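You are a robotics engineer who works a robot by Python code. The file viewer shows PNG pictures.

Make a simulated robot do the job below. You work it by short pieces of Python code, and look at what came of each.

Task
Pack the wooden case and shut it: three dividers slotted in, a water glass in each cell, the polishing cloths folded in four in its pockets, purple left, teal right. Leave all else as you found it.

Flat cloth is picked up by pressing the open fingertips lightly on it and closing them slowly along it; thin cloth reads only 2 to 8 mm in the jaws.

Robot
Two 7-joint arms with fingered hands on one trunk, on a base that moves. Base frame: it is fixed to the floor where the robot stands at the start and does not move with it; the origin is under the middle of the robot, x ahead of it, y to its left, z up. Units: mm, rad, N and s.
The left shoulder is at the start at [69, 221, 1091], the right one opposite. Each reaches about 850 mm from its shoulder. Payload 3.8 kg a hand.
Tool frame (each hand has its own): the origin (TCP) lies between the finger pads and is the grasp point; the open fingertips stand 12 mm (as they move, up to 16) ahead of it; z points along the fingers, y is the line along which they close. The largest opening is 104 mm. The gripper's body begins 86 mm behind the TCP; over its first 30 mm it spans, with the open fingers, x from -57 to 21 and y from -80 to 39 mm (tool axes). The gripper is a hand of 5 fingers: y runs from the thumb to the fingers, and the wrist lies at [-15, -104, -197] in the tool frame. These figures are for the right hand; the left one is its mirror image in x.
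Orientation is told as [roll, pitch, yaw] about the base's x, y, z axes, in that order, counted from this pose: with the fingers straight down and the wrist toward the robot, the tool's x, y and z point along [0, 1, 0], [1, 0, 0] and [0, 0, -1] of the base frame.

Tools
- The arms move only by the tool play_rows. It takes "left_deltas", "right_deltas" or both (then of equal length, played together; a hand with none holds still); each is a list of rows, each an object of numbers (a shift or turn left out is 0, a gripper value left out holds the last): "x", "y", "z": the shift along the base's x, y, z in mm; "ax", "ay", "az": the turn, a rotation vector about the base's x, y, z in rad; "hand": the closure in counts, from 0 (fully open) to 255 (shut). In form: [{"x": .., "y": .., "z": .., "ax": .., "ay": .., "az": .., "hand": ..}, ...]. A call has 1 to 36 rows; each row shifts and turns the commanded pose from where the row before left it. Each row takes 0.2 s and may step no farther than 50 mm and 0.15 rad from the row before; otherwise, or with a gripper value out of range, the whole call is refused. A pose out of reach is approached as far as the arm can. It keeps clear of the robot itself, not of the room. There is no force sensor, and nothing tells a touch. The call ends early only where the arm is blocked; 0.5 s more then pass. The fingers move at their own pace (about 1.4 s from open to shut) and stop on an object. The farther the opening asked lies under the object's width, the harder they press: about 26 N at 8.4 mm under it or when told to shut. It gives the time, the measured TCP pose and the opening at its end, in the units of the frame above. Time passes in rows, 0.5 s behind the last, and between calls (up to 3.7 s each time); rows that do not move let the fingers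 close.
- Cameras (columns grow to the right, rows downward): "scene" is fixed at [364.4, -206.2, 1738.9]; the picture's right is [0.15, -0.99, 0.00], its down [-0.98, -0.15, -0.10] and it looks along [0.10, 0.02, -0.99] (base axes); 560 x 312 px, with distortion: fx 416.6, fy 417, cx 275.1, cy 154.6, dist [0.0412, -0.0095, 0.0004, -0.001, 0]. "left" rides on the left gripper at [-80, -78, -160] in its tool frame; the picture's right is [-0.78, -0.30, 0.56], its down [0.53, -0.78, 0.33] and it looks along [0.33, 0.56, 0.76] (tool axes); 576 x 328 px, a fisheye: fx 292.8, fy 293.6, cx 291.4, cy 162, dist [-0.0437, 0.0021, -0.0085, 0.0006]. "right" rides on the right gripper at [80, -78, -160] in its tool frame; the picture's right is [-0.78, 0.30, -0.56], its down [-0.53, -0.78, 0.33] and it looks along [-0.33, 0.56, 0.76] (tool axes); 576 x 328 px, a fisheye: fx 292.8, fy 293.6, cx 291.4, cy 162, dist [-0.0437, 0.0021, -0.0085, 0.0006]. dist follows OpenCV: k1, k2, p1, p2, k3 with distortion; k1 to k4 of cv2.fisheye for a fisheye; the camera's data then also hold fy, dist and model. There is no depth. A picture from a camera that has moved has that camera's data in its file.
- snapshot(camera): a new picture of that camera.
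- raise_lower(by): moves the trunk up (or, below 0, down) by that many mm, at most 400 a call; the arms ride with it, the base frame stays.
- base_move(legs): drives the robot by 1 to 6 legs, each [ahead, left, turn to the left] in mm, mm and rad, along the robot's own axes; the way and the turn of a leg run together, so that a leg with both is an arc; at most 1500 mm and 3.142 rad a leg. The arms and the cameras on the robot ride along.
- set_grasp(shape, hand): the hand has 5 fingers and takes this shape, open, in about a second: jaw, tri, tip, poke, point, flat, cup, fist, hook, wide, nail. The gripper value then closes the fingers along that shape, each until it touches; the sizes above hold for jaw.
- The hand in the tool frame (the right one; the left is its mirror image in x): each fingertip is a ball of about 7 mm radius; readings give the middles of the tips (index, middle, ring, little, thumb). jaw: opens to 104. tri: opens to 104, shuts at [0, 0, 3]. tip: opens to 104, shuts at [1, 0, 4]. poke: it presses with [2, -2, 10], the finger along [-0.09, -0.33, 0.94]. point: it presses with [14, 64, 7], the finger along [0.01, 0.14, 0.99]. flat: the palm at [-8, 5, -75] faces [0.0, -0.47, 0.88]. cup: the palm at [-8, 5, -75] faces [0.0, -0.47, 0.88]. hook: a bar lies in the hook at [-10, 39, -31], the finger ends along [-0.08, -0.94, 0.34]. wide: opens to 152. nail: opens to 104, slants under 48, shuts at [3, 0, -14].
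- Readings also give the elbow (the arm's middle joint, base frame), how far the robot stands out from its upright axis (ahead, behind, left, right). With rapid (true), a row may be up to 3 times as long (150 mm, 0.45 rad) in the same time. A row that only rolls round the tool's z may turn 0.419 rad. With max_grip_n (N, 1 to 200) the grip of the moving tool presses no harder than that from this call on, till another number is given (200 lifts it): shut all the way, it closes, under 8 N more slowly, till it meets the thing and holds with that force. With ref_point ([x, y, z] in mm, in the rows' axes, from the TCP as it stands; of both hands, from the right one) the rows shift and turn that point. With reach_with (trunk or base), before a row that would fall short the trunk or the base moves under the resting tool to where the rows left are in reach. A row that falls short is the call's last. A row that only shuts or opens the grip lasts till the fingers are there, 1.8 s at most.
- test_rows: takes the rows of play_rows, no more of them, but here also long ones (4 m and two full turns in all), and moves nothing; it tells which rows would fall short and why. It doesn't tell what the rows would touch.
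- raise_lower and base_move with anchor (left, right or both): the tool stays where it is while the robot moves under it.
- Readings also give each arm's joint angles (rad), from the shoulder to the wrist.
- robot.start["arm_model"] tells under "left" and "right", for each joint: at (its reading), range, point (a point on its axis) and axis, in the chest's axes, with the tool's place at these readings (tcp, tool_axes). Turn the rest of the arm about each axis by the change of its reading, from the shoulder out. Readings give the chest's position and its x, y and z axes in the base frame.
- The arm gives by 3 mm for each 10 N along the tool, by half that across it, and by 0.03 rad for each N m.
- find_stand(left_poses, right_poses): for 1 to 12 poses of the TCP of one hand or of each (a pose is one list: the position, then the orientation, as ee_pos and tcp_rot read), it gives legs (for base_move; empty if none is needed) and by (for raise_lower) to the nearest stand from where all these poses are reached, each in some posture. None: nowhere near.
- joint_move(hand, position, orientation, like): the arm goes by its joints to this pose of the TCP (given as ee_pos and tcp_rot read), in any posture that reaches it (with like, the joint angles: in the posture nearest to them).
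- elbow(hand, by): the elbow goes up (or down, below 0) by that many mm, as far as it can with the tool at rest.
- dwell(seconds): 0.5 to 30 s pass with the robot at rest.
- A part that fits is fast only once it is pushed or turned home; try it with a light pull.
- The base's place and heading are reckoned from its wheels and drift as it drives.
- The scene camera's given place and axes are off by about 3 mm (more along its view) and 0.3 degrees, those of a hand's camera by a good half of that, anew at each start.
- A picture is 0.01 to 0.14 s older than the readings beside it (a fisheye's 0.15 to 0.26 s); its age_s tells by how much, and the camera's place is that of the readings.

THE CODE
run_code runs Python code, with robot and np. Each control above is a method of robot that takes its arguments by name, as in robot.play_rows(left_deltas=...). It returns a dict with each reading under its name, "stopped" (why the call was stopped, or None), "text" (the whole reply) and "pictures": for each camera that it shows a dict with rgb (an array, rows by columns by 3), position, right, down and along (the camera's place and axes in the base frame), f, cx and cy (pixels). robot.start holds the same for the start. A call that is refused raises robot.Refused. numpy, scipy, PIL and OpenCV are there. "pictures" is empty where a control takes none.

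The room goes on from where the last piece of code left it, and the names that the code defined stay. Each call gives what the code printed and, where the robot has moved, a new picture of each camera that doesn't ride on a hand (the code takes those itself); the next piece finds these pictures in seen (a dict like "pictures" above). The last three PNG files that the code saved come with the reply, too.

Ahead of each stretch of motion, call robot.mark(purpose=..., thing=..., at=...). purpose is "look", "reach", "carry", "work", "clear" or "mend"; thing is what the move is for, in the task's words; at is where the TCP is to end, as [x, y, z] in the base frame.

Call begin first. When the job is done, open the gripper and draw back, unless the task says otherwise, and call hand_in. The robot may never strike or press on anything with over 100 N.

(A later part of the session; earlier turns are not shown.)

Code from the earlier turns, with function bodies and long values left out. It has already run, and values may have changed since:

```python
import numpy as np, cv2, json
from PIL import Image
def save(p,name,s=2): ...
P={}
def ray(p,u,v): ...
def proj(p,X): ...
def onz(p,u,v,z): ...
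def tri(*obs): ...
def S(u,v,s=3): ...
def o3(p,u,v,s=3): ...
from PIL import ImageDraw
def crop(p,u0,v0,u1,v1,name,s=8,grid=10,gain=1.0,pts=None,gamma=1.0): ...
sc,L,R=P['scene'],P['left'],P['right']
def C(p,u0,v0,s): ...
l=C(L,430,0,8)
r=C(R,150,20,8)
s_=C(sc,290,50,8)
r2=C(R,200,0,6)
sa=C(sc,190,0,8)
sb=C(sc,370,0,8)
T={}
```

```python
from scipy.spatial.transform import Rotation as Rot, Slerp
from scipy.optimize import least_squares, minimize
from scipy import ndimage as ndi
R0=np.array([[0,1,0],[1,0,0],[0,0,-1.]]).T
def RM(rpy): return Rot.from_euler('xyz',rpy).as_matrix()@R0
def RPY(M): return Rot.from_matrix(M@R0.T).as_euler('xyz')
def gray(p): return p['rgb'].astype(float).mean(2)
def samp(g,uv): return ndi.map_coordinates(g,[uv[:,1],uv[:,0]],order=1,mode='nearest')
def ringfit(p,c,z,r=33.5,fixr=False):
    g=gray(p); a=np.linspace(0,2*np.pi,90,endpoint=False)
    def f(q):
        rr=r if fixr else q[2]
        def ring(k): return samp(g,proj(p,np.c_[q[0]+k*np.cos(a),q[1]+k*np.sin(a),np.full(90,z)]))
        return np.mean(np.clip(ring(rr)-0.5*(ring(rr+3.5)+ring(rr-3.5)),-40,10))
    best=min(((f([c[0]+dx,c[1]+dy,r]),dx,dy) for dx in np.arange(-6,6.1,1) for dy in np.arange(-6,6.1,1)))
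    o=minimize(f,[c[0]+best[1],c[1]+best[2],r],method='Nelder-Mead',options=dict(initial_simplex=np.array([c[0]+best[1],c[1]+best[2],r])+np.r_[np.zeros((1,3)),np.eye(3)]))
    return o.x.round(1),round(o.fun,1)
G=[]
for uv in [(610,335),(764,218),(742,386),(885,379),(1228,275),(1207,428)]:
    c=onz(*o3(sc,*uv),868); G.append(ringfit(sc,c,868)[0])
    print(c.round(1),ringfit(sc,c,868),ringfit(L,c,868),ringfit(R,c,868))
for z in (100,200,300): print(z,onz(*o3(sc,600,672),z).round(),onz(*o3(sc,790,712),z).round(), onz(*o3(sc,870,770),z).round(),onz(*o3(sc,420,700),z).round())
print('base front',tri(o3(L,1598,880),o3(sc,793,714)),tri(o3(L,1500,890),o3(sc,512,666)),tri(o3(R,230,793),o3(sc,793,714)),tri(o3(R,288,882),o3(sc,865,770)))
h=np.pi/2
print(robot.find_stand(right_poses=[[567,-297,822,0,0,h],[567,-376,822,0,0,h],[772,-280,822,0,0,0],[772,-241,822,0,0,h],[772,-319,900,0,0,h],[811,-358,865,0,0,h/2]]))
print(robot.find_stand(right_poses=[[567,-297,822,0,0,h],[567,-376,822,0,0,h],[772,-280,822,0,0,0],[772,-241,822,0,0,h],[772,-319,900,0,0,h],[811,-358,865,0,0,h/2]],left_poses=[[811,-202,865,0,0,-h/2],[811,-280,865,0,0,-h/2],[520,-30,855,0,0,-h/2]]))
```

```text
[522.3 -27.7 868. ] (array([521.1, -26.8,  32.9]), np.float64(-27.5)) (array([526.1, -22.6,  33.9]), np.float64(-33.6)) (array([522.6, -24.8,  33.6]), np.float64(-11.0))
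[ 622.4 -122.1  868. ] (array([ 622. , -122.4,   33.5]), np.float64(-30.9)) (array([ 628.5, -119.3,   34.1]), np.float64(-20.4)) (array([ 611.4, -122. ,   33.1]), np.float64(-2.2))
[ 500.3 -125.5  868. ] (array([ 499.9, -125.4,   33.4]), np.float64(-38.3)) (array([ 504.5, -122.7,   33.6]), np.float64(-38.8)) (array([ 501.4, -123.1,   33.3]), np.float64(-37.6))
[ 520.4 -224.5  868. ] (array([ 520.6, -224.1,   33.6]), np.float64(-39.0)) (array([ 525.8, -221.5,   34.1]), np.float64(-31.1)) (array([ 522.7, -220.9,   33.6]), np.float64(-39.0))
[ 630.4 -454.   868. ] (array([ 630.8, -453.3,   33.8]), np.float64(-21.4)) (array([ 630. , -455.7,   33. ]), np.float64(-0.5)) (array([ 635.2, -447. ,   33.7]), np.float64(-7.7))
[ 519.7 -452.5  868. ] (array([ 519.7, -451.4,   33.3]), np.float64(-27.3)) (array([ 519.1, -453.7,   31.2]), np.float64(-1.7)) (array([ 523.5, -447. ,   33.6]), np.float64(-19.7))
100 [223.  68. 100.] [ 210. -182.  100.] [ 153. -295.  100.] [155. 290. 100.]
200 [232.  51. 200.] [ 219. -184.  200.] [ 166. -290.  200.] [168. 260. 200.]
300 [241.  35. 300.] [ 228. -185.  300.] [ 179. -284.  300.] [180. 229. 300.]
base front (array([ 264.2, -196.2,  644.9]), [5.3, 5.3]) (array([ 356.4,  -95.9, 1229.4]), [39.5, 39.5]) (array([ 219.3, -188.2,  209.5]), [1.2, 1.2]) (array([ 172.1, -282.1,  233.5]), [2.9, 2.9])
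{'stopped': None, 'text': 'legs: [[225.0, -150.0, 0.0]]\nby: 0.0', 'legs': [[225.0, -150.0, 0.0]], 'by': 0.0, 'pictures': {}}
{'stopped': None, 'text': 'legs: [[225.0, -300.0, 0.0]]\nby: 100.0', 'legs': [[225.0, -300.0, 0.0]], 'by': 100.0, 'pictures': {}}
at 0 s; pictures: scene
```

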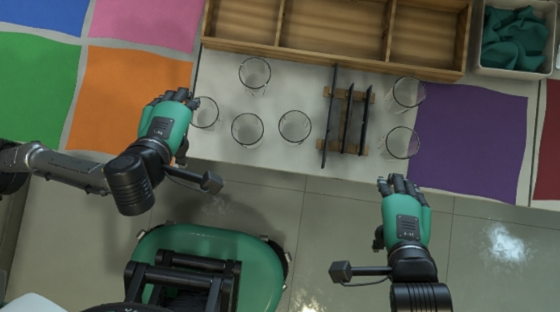

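```python
AM=robot.start['arm_model']
ST=dict(robot.start)
def fk(hand,q,full=False):
    m=AM[hand]; Rr=np.eye(3); t=np.zeros(3); pts=[]
    for i in range(7):
        a=np.array(m['axis'][i]); a/=np.linalg.norm(a); p=np.array(m['point'][i])
        pts.append(Rr@p+t)
        th=q[i]-m['at'][i]; K=np.array([[0,-a[2],a[1]],[a[2],0,-a[0]],[-a[1],a[0],0]])
        Ri=np.eye(3)+np.sin(th)*K+(1-np.cos(th))*K@K
        t=Rr@(p-Ri@p)+t; Rr=Rr@Ri
    pos=Rr@np.array(m['tcp'])+t; M=Rr@np.array(m['tool_axes']).T
    return (pos,M,np.array(pts)) if full else (pos,M)
def chest(dx=0,dy=0,dz=0,st=None):
    st=st or ST
    return np.array(st['chest position'])+[dx,dy,dz],np.array(st['chest axes']).T
def ik(hand,pos,M,ch,q0=None,w=1.0):
    m=AM[hand]; lo,hi=np.array(m['range']).T; mid=(lo+hi)/2
    pc=ch[1].T@(np.array(pos,float)-ch[0]); Mc=ch[1].T@M
    q0=np.clip(np.array(q0 if q0 is not None else ST[hand+'_joint angles']),lo+1e-3,hi-1e-3)
    def f(q):
        p,Mm=fk(hand,q)
        return np.r_[p-pc,200*Rot.from_matrix(Mm@Mc.T).as_rotvec(),w*0.5*(q-q0),w*2*((q-mid)/(hi-mid))**6]
    o=least_squares(f,q0,bounds=(lo,hi))
    e=f(o.x); el=ch[1]@fk(hand,o.x,True)[2][3]+ch[0]
    return o.x,round(np.linalg.norm(e[:3]),1),round(np.linalg.norm(e[3:6])/200,3),round(min((o.x-lo).min(),(hi-o.x).min()),2),el.round()
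def chk(hand,poses,ch,q=None):
    for ps in poses:
        q,e,er,mg,el=ik(hand,ps[:3],RM(ps[3:]),ch,q)
        print(hand,np.round(ps,2).tolist(),'err',e,er,'marg',mg,q.round(2),el)
    return q
for d in [(170,-280,0),(190,-240,0)]:
    ch=chest(*d); print(d)
    chk('right',[[567,-297,900,0,0,h],[567,-297,822,0,0,h],[772,-280,930,0,0,0],[772,-280,822,0,0,0],[567,-376,822,0,0,h],[772,-241,822,0,0,h],[772,-319,900,0,0,h],[521,-449,858,0,0,h/2],[811,-358,865,0,0,h/2],[811,-358,965,0,0,h/2],[811,-280,965,0,0,h/2]],ch)
    chk('left',[[520,-25,855,0,0,-h/2],[811,-202,865,0,0,-h/2],[811,-280,965,0,0,-h/2],[522,-222,855,0,0,-h/2]],ch)
```

```text
(170, -280, 0)
right [567.0, -297.0, 900.0, 0.0, 0.0, 1.57] err 0.0 0.0 marg 0.4 [ 1.43  0.82 -1.19  2.11  1.65 -1.18 -0.35] [ 449. -695. 1028.]
right [567.0, -297.0, 822.0, 0.0, 0.0, 1.57] err 0.0 0.0 marg 0.43 [ 1.3   0.83 -1.29  2.09  1.51 -1.06 -0.43] [ 436. -696. 1000.]
right [772, -280, 930, 0, 0, 0] err 0.0 0.0 marg 0.58 [ 1.77  0.4  -1.46  1.59  0.97 -1.43  1.2 ] [ 519. -587. 1093.]
right [772, -280, 822, 0, 0, 0] err 0.0 0.0 marg 0.72 [ 1.61  0.4  -1.57  1.57  0.8  -1.28  1.29] [ 515. -586. 1046.]
right [567.0, -376.0, 822.0, 0.0, 0.0, 1.57] err 0.0 0.0 marg 0.38 [ 1.29  1.08 -1.27  2.14  1.69 -1.04 -0.65] [ 386. -745. 1025.]
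right [772.0, -241.0, 822.0, 0.0, 0.0, 1.57] err 0.0 0.0 marg 0.63 [ 1.49  0.23 -1.27  0.98  1.72 -1.2  -0.95] [ 520. -538. 1019.]
right [772.0, -319.0, 900.0, 0.0, 0.0, 1.57] err 0.0 0.0 marg 0.67 [ 1.59  0.44 -1.23  1.14  1.82 -1.34 -0.93] [ 512. -598. 1051.]
right [521.0, -449.0, 858.0, 0.0, 0.0, 0.79] err 11.8 0.063 marg 0.0 [ 0.15  0.8   0.05  2.51  1.12 -1.54 -0.04] [ 256. -711.  889.]
right [811.0, -358.0, 865.0, 0.0, 0.0, 0.79] err 0.0 0.0 marg 0.61 [ 1.11  0.33 -0.57  1.4   0.88 -1.4  -0.23] [ 475. -579.  937.]
right [811.0, -358.0, 965.0, 0.0, 0.0, 0.79] err 0.0 0.0 marg 0.57 [ 1.42  0.44 -0.79  1.37  1.14 -1.43 -0.1 ] [ 502. -605. 1016.]
right [811.0, -280.0, 965.0, 0.0, 0.0, 0.79] err 0.0 0.0 marg 0.67 [ 1.54  0.32 -0.98  1.29  1.16 -1.34  0.03] [ 519. -568. 1041.]
left [520.0, -25.0, 855.0, 0.0, 0.0, -0.79] err 0.1 0.0 marg 0.0 [-0.18  0.73  0.5   2.51  1.26 -1.53 -0.32] [184. 148. 890.]
left [811.0, -202.0, 865.0, 0.0, 0.0, -0.79] err 0.0 0.0 marg 0.56 [ 1.07  0.26 -0.48  1.4   0.8  -1.45 -0.28] [473.   3. 927.]
left [811.0, -280.0, 965.0, 0.0, 0.0, -0.79] err 0.0 0.0 marg 0.57 [ 1.44  0.23 -0.79  1.29  1.   -1.44 -0.02] [ 518.  -12. 1015.]
left [522.0, -222.0, 855.0, 0.0, 0.0, -0.79] err 6.5 0.032 marg 0.0 [ 0.91  0.91 -0.9   2.51  0.9  -1.38  0.55] [379. 159. 953.]
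(190, -240, 0)
right [567.0, -297.0, 900.0, 0.0, 0.0, 1.57] err 0.0 0.0 marg 0.29 [ 1.36  0.98 -1.11  2.23  1.7  -1.19 -0.41] [ 433. -687. 1029.]
right [567.0, -297.0, 822.0, 0.0, 0.0, 1.57] err 0.0 0.0 marg 0.32 [ 1.22  0.99 -1.22  2.19  1.55 -1.06 -0.49] [ 421. -688. 1004.]
right [772, -280, 930, 0, 0, 0] err 0.0 0.0 marg 0.55 [ 1.74  0.55 -1.43  1.76  0.96 -1.46  1.2 ] [ 523. -588. 1086.]
right [772, -280, 822, 0, 0, 0] err 0.0 0.0 marg 0.71 [ 1.59  0.55 -1.56  1.73  0.78 -1.3   1.29] [ 518. -587. 1043.]
right [567.0, -376.0, 822.0, 0.0, 0.0, 1.57] err 0.0 0.0 marg 0.3 [ 1.3   1.25 -1.3   2.21  1.78 -1.01 -0.76] [ 367. -729. 1045.]
right [772.0, -241.0, 822.0, 0.0, 0.0, 1.57] err 0.0 0.0 marg 0.81 [ 1.48  0.41 -1.31  1.2   1.76 -1.17 -0.91] [ 528. -549. 1018.]
right [772.0, -319.0, 900.0, 0.0, 0.0, 1.57] err 0.0 0.0 marg 0.67 [ 1.58  0.59 -1.24  1.3   1.86 -1.33 -0.93] [ 513. -600. 1050.]
right [521.0, -449.0, 858.0, 0.0, 0.0, 0.79] err 15.8 0.087 marg 0.0 [ 1.86  1.76 -1.81  2.51  1.56 -0.88 -0.09] [ 233. -752. 1083.]
right [811.0, -358.0, 865.0, 0.0, 0.0, 0.79] err 0.0 0.0 marg 0.96 [ 1.75  0.78 -1.61  1.52  1.58 -0.86 -0.05] [ 488. -643. 1084.]
right [811.0, -358.0, 965.0, 0.0, 0.0, 0.79] err 0.0 0.0 marg 0.93 [ 1.85  0.76 -1.48  1.5   1.64 -1.07 -0.05] [ 489. -640. 1113.]
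right [811.0, -280.0, 965.0, 0.0, 0.0, 0.79] err 0.0 0.0 marg 0.93 [ 1.85  0.58 -1.47  1.45  1.55 -1.07  0.1 ] [ 518. -595. 1113.]
left [520.0, -25.0, 855.0, 0.0, 0.0, -0.79] err 15.3 0.084 marg 0.0 [-0.1   0.78  0.36  2.51  1.27 -1.53 -0.22] [225. 196. 894.]
left [811.0, -202.0, 865.0, 0.0, 0.0, -0.79] err 0.0 0.0 marg 0.57 [ 1.07  0.25 -0.58  1.47  0.78 -1.44 -0.16] [492.  38. 924.]
left [811.0, -280.0, 965.0, 0.0, 0.0, -0.79] err 0.0 0.0 marg 0.58 [ 1.45  0.19 -0.86  1.33  0.99 -1.43  0.08] [ 540.   16. 1018.]
left [522.0, -222.0, 855.0, 0.0, 0.0, -0.79] err 7.2 0.034 marg 0.0 [ 1.1   0.79 -1.13  2.51  0.81 -1.43  0.73] [441. 170. 960.]
at 0 s; pictures: none, as the robot has not moved
```

```python
def upd(r):
    for k,v in r.items():
        if k not in('pictures','text'): ST[k]=v
    return r
def pose(hand): return np.array(ST[hand+'_ee_pos'],float),RM(ST[hand+'_tcp_rot'])
def brief(hs=('left','right')):
    for hd in hs: print(hd,ST[hd+'_ee_pos'],ST[hd+'_tcp_rot'],'w',ST[hd+'_width'],'q',np.round(ST[hd+'_joint angles'],2).tolist(),'el',ST[hd+'_elbow'])
    print('t',ST['time_s'],'stopped',ST['stopped'],'chest',ST['chest position'])
def W(p=None,r=None,g=None,v=200,w=0.62,t=0): return dict(p=p,r=r,g=g,v=v,w=w,t=t)
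GR={'left':0,'right':0}
def knots(hand,wps,start=None):
    p,M=start or pose(hand); K=[(p,M,GR[hand])]; D=[]
    for wp in wps:
        p1=K[-1][0] if wp['p'] is None else np.array(wp['p'],float)
        M1=K[-1][1] if wp['r'] is None else (np.array(wp['r']) if np.ndim(wp['r'])==2 else RM(wp['r']))
        g1=K[-1][2] if wp['g'] is None else wp['g']
        D.append(max(np.linalg.norm(p1-K[-1][0])/wp['v'],Rot.from_matrix(M1@K[-1][1].T).magnitude()/wp['w'],wp['t'],1e-3))
        K.append((p1,M1,g1))
    return K,np.array(D)
def sample(K,D,n,sm):
    Tt=np.r_[0,np.cumsum(D)]; Tt=Tt*(n*0.2-sm)/Tt[-1]
    ps=np.array([k[0] for k in K]); sl=Slerp(Tt,Rot.from_matrix(np.array([k[1] for k in K]))); gs=[k[2] for k in K]
    out=[]
    for i in range(n+1):
        ts=np.clip(i*0.2-np.linspace(0,sm,9),0,Tt[-1])
        out.append((np.array([np.interp(ts,Tt,ps[:,j]).mean() for j in range(3)]),sl(ts).mean().as_matrix(),np.interp(ts,Tt,gs).mean()))
    return out
def torows(Sx):
    rows=[]
    for a,b in zip(Sx[:-1],Sx[1:]):
        d=b[0]-a[0]; w=Rot.from_matrix(b[1]@a[1].T).as_rotvec()
        rows.append(dict(x=float(d[0]),y=float(d[1]),z=float(d[2]),ax=float(w[0]),ay=float(w[1]),az=float(w[2]),hand=int(round(b[2]))))
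    return rows
def plan(left=None,right=None,sm=0.4,sync=False):
    KD={hd:knots(hd,w) for hd,w in (('left',left),('right',right)) if w}
    if sync and len(KD)==2:
        D=np.maximum(KD['left'][1],KD['right'][1]); KD={k:(v[0],D) for k,v in KD.items()}
    n=int(np.ceil((max(v[1].sum() for v in KD.values())+sm)/0.2-1e-6))
    return {hd:sample(K,D,n,sm) for hd,(K,D) in KD.items()}
def test(left=None,right=None,**k):
    pl=plan(left,right,**k); a={}
    for hd,Sx in pl.items():
        while len(Sx)>37: Sx=Sx[:-1:2]+[Sx[-1]]
        a[hd+'_deltas']=torows(Sx)
    r=robot.test_rows(**a); print(r['text'])
def go(left=None,right=None,sm=0.4,sync=False,quiet=False,**kw):
    pl=plan(left,right,sm,sync); rows={hd:torows(Sx) for hd,Sx in pl.items()}
    n=len(next(iter(rows.values())))
    for i in range(0,n,36):
        r=upd(robot.play_rows(**{hd+'_deltas':v[i:i+36] for hd,v in rows.items()},**kw))
        for hd,v in rows.items(): GR[hd]=v[i:i+36][-1]['hand']
        if r['stopped']: print('STOPPED',r['text']); break
    if not quiet: brief(list(rows))
    return r
def rel(hand,rows,**kw):
    r=upd(robot.play_rows(**{hand+'_deltas':rows},**kw))
    for x in rows:
        if 'hand' in x: GR[hand]=x['hand']
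    if r['stopped']: print('STOPPED',r['text'])
    brief([hand]); return r
def snap(c):
    r=robot.snapshot(camera=c); return r['pictures'][c]
robot.mark(purpose='reach',thing='long divider',at=[567,-297,822])
r=upd(robot.base_move(legs=[[150,-280,0]])); print(r['text'])
test(left=[W([523,-25,985],[0,0,-h])],right=[W([567,-297,900],[0,0,h],g=190)])
```

```text
time_s: 2.5
left_ee_pos: [610.8, -313.7, 991.7]
left_tcp_rot: [0.002, 0.001, -0.003]
left_width: 103.9
left_shape: jaw
left_fingertips: [[-6.1, 57.7, 3.2], [10.7, 59.2, 3.7], [27.5, 60.0, -0.3], [42.8, 56.5, -18.8], [-0.5, -58.8, 1.8]]
left_joint angles: [1.534, 0.283, -1.063, 2.012, 0.81, -2.011, 1.323]
left_elbow: [503.5, -7.6, 1038.4]
right_ee_pos: [519.4, -674.8, 987.8]
right_tcp_rot: [0.002, 0.002, -0.003]
right_width: 103.5
right_shape: jaw
right_fingertips: [[5.6, 57.8, 3.1], [-11.1, 58.5, 3.3], [-28.2, 59.5, 0.2], [-43.0, 57.0, -19.0], [0.0, -59.4, 1.2]]
right_joint angles: [1.007, 2.384, -0.74, 2.389, 1.948, -0.709, 0.26]
right_elbow: [89.6, -720.0, 1245.3]
trunk travel left (down, up): [-175.0, 281.0]
robot x, y, heading: [154.4, -279.2, -0.004]
stands out: [536.0, 364.0, 344.0, 508.0]
chest position: [180.7, -284.2, 1098.5]
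chest axes: [[0.9784, -0.0029, -0.2068], [0.0032, 1.0, 0.001], [0.2068, -0.0017, 0.9784]]
every row is in reach
left fingertips at the last pose, as now bent (base frame): [[516.0, -82.0, 983.0], [533.0, -83.0, 982.0], [550.0, -84.0, 986.0], [565.0, -81.0, 1005.0], [522.0, 35.0, 984.0]]
right fingertips at the last pose, as now bent (base frame): [[561.0, -239.0, 896.0], [578.0, -238.0, 895.0], [595.0, -238.0, 900.0], [609.0, -240.0, 919.0], [567.0, -356.0, 897.0]]
at 3 s; pictures: scene
```

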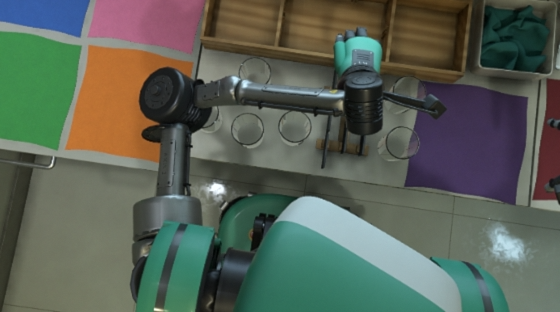

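```python
L1=snap('left'); R1=snap('right')
save(L1,'a.png',3); save(R1,'b.png',3)
print(L1['position'],R1['position'])
```

```text
[ 533.7 -393.6 1151.5] [ 442.5 -596.5 1145.7]
at 3 s; pictures: a.png, b.png
```

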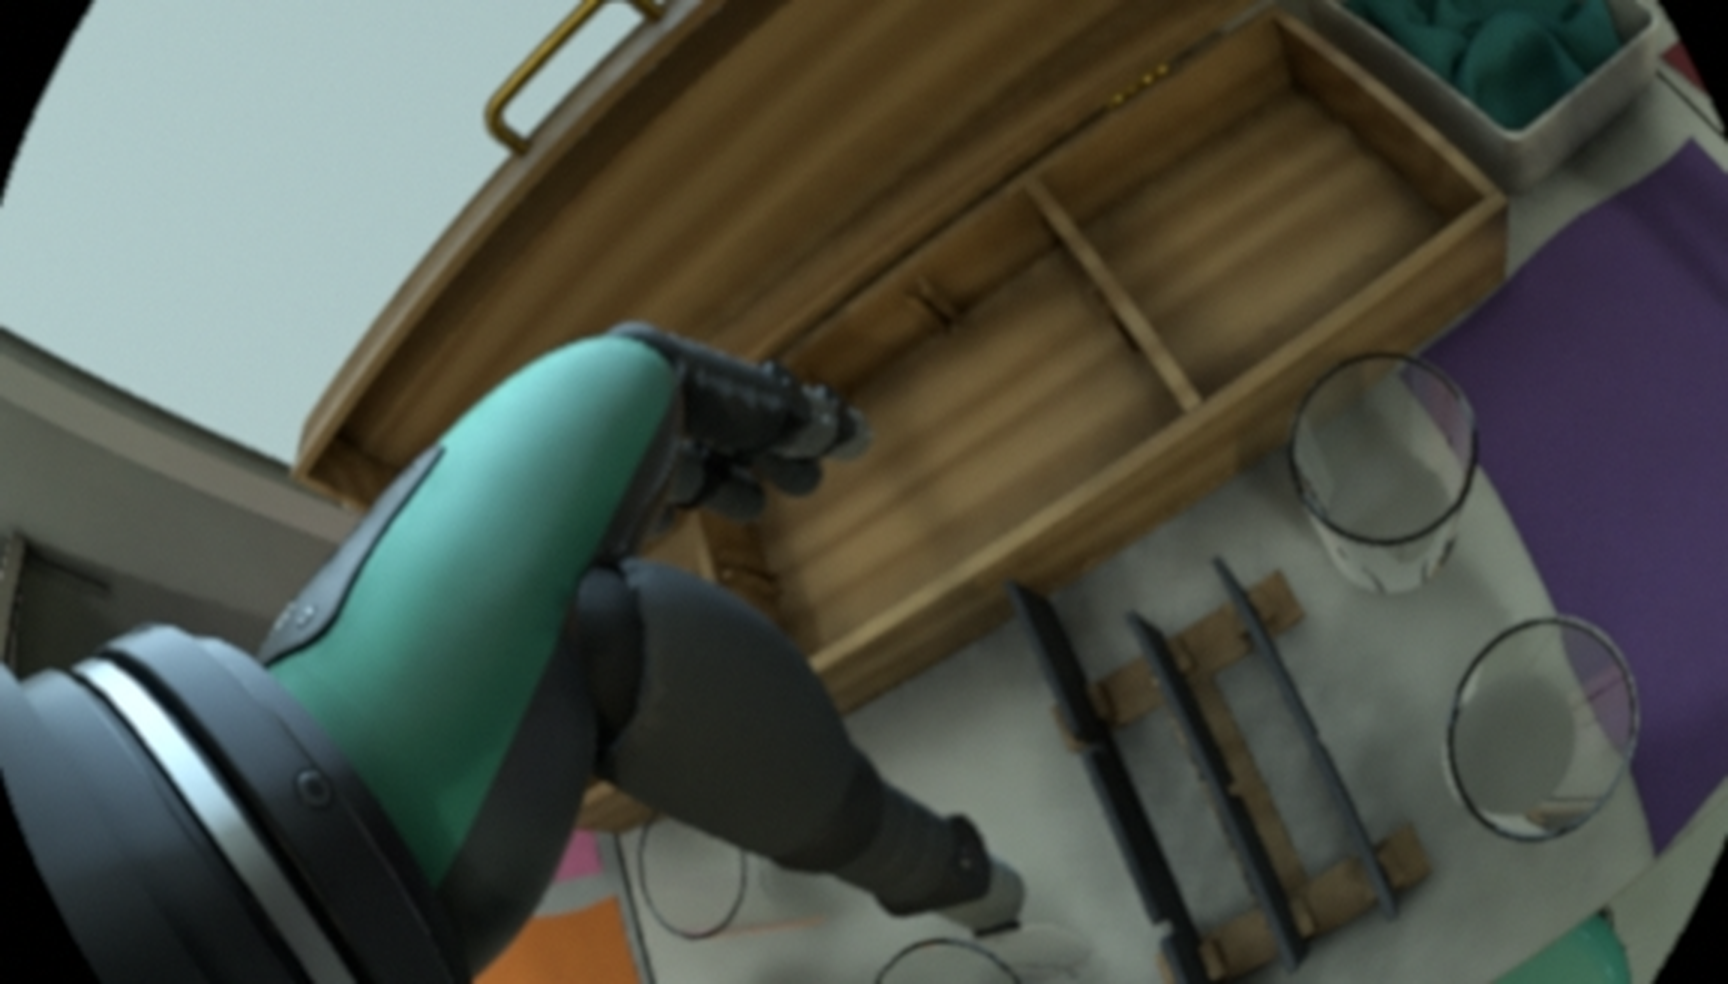

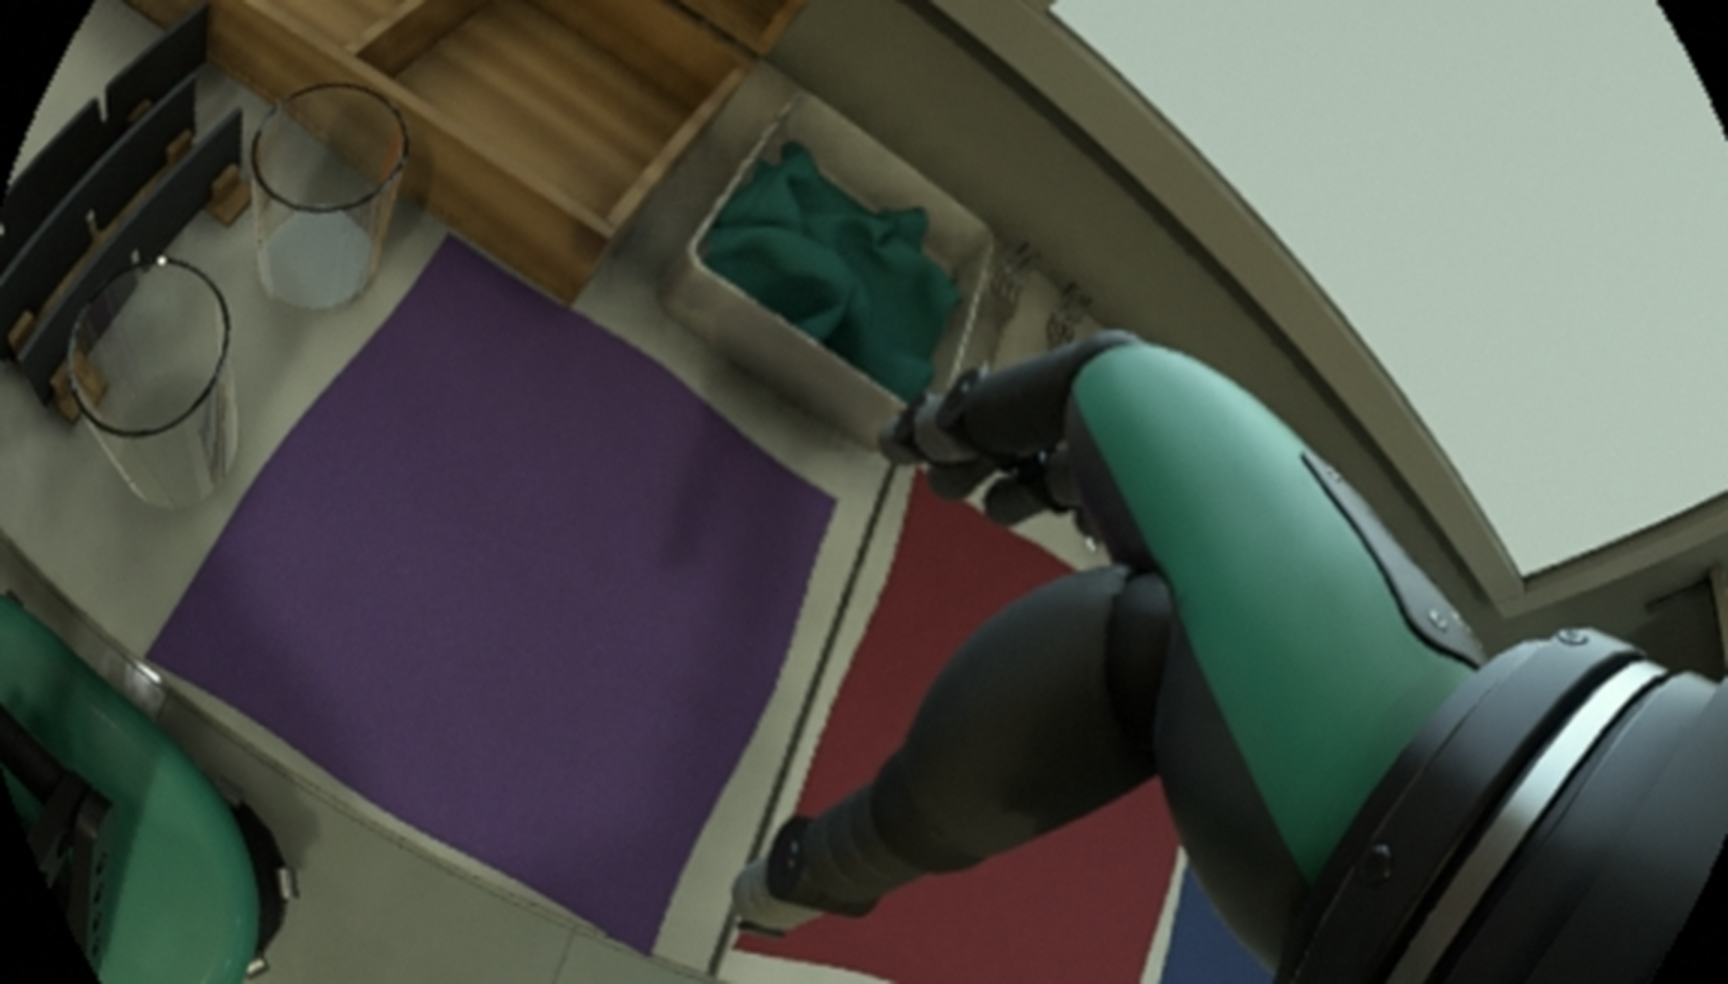

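```python
crop(L1,280,40,420,150,'a.png',10,gain=1.8,gamma=0.9)
crop(L1,215,150,300,245,'b.png',12,gain=2.0,gamma=0.9)
crop(L1,320,170,490,328,'c.png',8,gain=1.6,gamma=0.8)
pts=[tri(*T[k])[0] for k in ['Lfar','Lslotfar','Lslotnear','1far','1near','2far','2near']]
print(proj(L1,pts).round(1))
```

```text
[[336.  196. ]
 [360.9 250.5]
 [387.7 311.2]
 [377.1 206.1]
 [432.1 326.1]
 [406.7 187.2]
 [465.6 308.6]]
at 3 s; pictures: a.png, b.png, c.png
```

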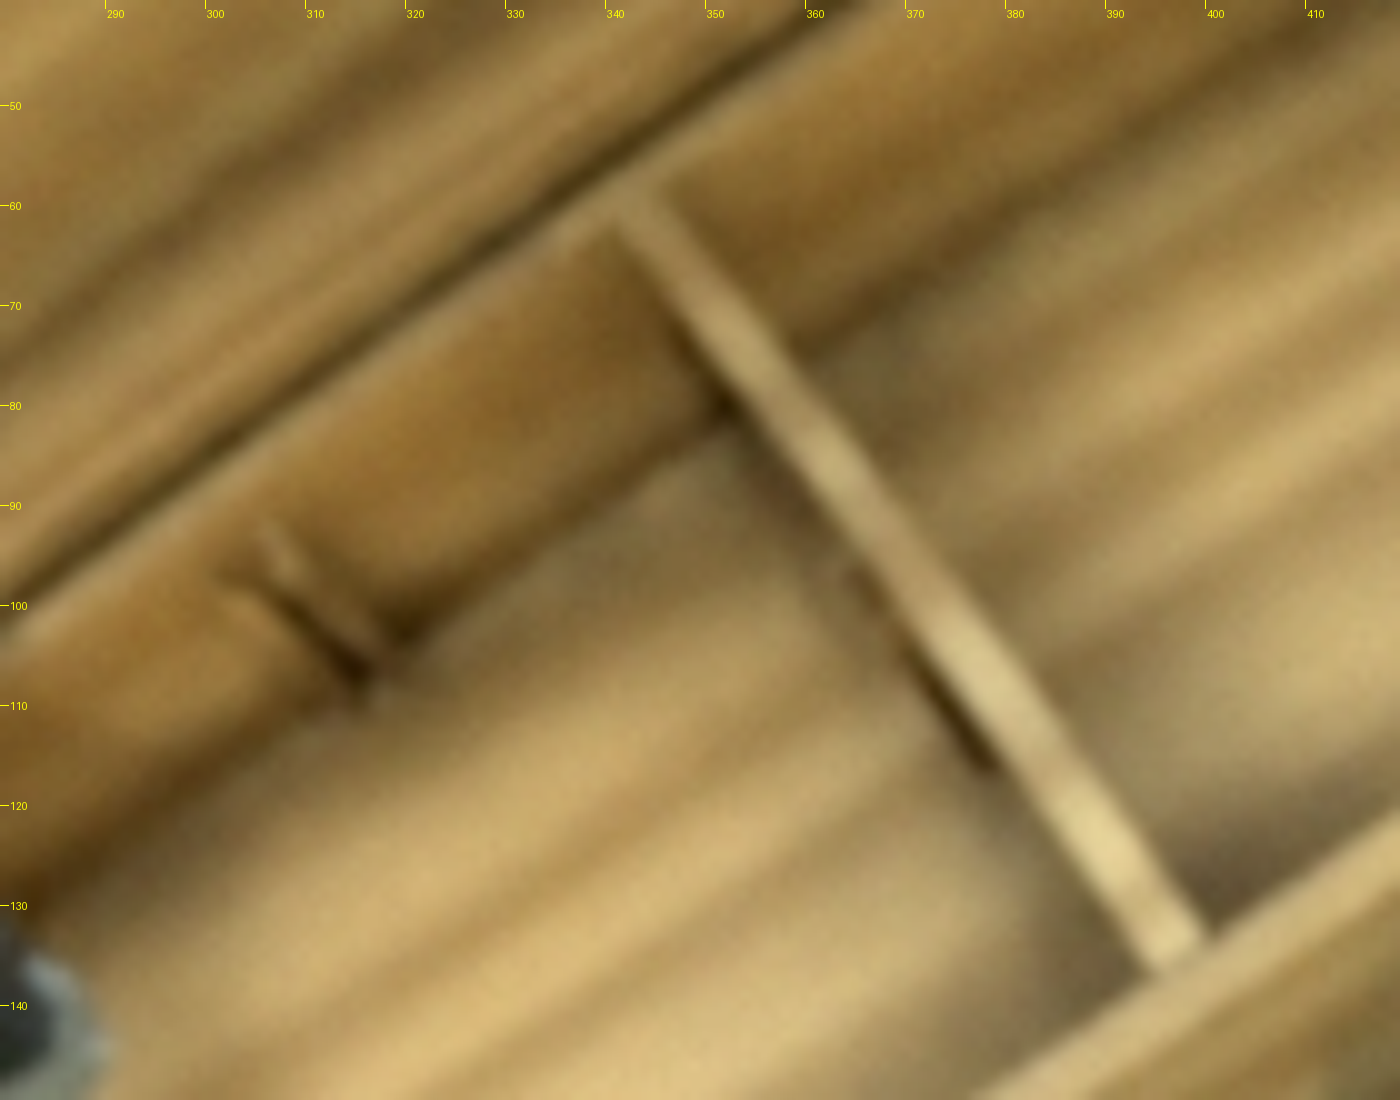

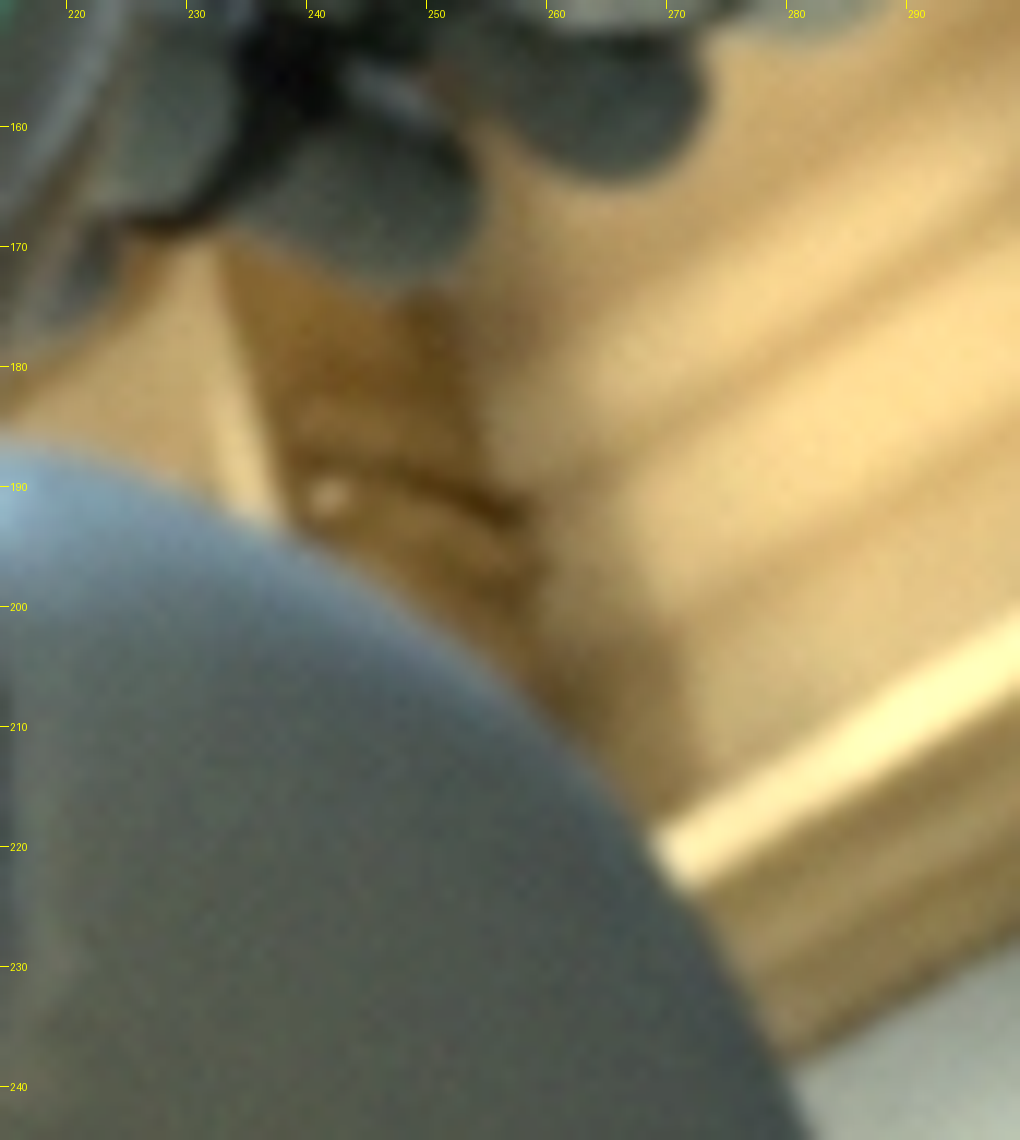

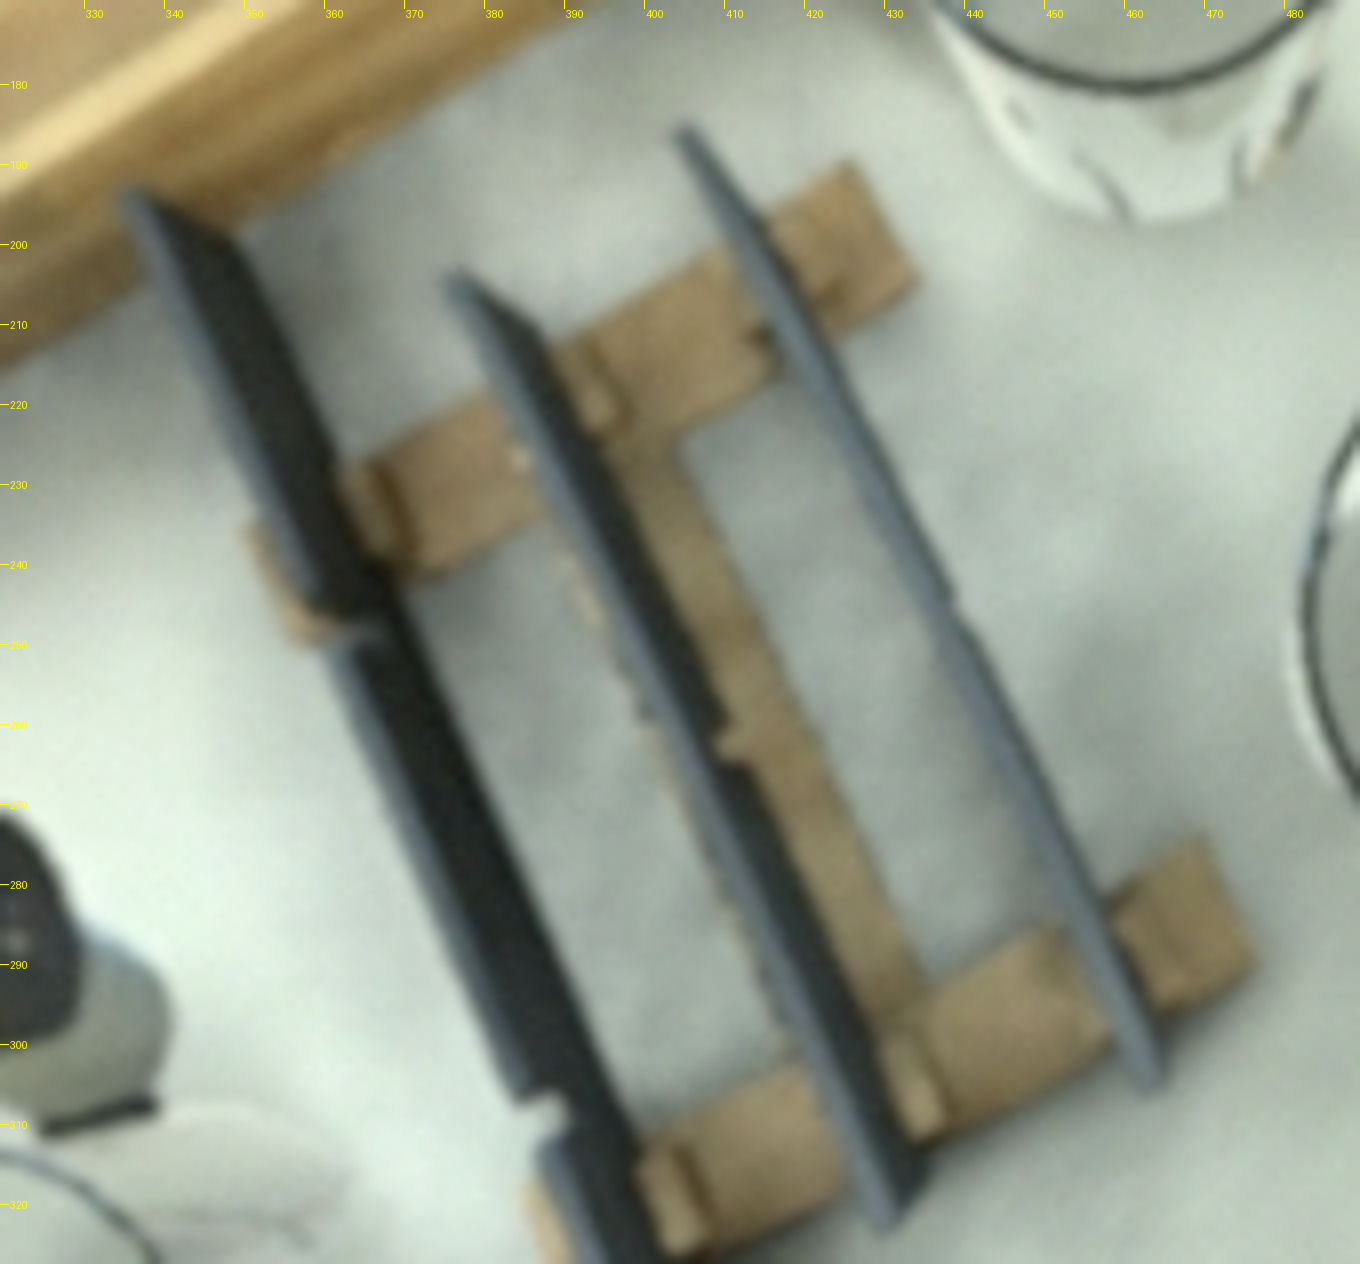

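```python
robot.mark(purpose='reach',thing='long divider',at=[567,-296,822])
r=upd(robot.set_grasp(shape='tri',hand='right')); print(ST['right_fingertips'],ST['right_width'])
go(left=[W([525,-23,985],[0,0,-h])],right=[W([567,-296,890],[0,0,h],g=175)])
print(ST['right_fingertips'])
L2=snap('left'); R2=snap('right')
save(L2,'a.png',3); save(R2,'b.png',3)
```

```text
[[8.4, 57.7, 2.9], [-9.0, 59.2, 3.8], [-25.5, -7.1, -52.9], [-36.3, -9.2, -56.2], [0.0, -59.4, 1.2]] 102.1
left [525.4, -23.9, 983.6] [0.001, 0.0, -1.569] w 103.9 q [1.09, 1.53, -0.59, 2.1, 2.23, -1.46, -0.95] el [259.7, 228.0, 1093.5]
right [564.4, -294.7, 891.7] [0.003, -0.002, 1.573] w 31.5 q [1.08, 0.6, -0.82, 2.04, 1.43, -1.47, -0.4] el [420.5, -651.4, 944.7]
t 7.1 stopped None chest [179.8, -283.3, 1100.3]
[[7.6, 23.4, 3.9], [-9.2, 22.8, 3.4], [-25.3, -6.9, -54.9], [-37.3, -8.0, -61.7], [0.7, -24.3, 2.7]]
at 7 s; pictures: scene, a.png, b.png
```

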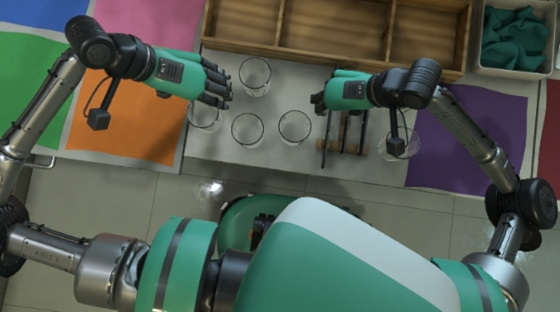

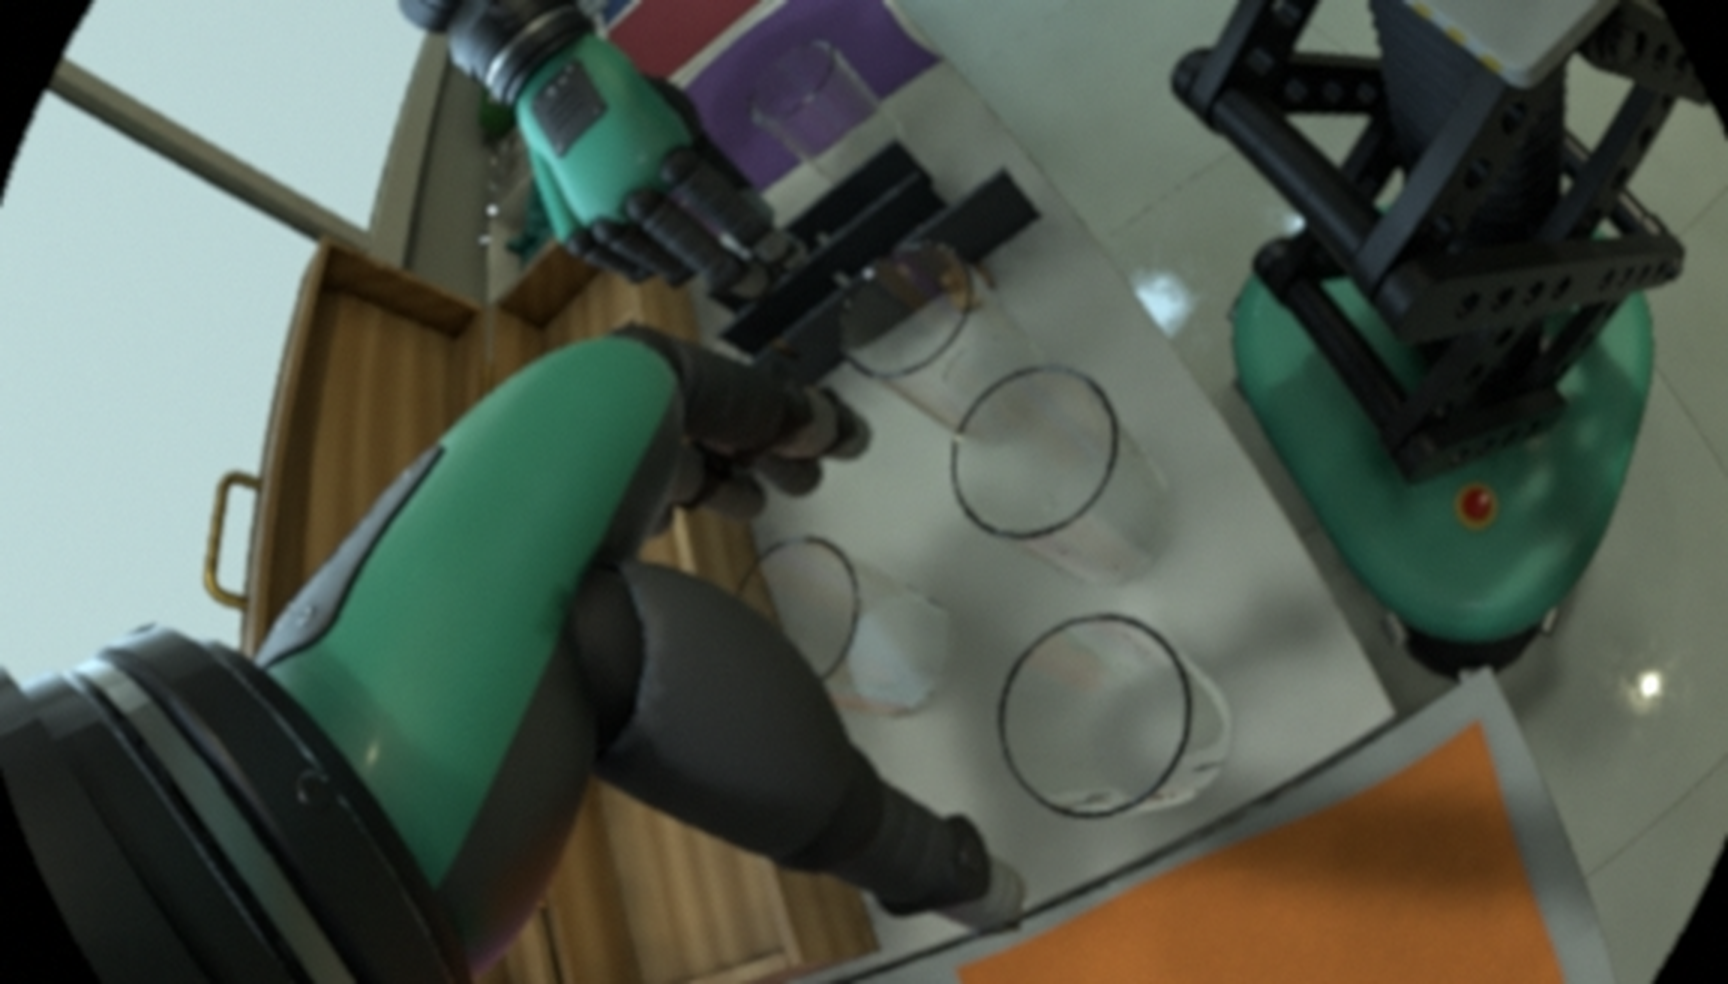

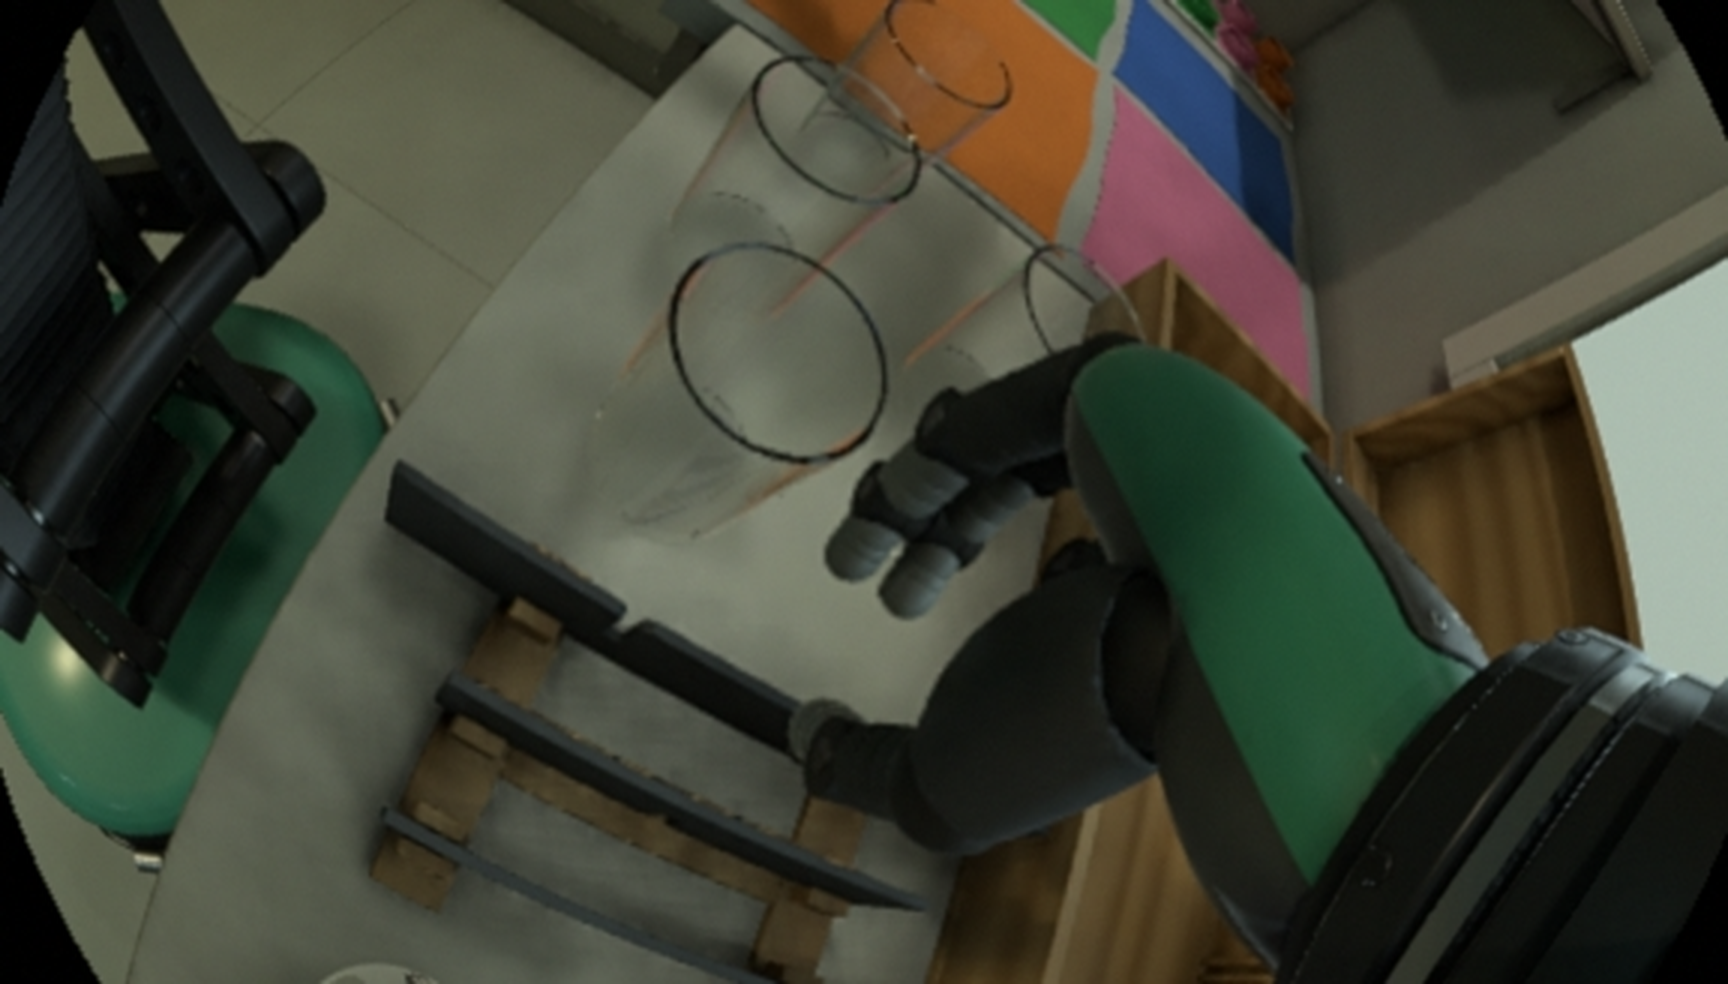

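```python
crop(R2,115,140,320,328,'a.png',7,gain=2.0,gamma=0.8)
crop(L2,230,35,360,140,'b.png',10,gain=2.0,gamma=0.8)
crop(R1,0,0,130,150,'c.png',9,gain=2.0,gamma=0.8)
for p in (L2,R2): print({k:v for k,v in p.items() if k in('position','right','down','along')})
```

```text
{'position': array([ 444.9,   53.6, 1145.1]), 'right': array([-0.7752,  0.2934, -0.5594]), 'down': array([ 0.534 ,  0.7776, -0.3322]), 'along': array([ 0.3375, -0.5563, -0.7594])}
{'position': array([ 484.7, -372.7, 1051.2]), 'right': array([0.7789, 0.2955, 0.5533]), 'down': array([ 0.5339, -0.7753, -0.3375]), 'along': array([ 0.3292,  0.5582, -0.7616])}
at 7 s; pictures: a.png, b.png, c.png
```

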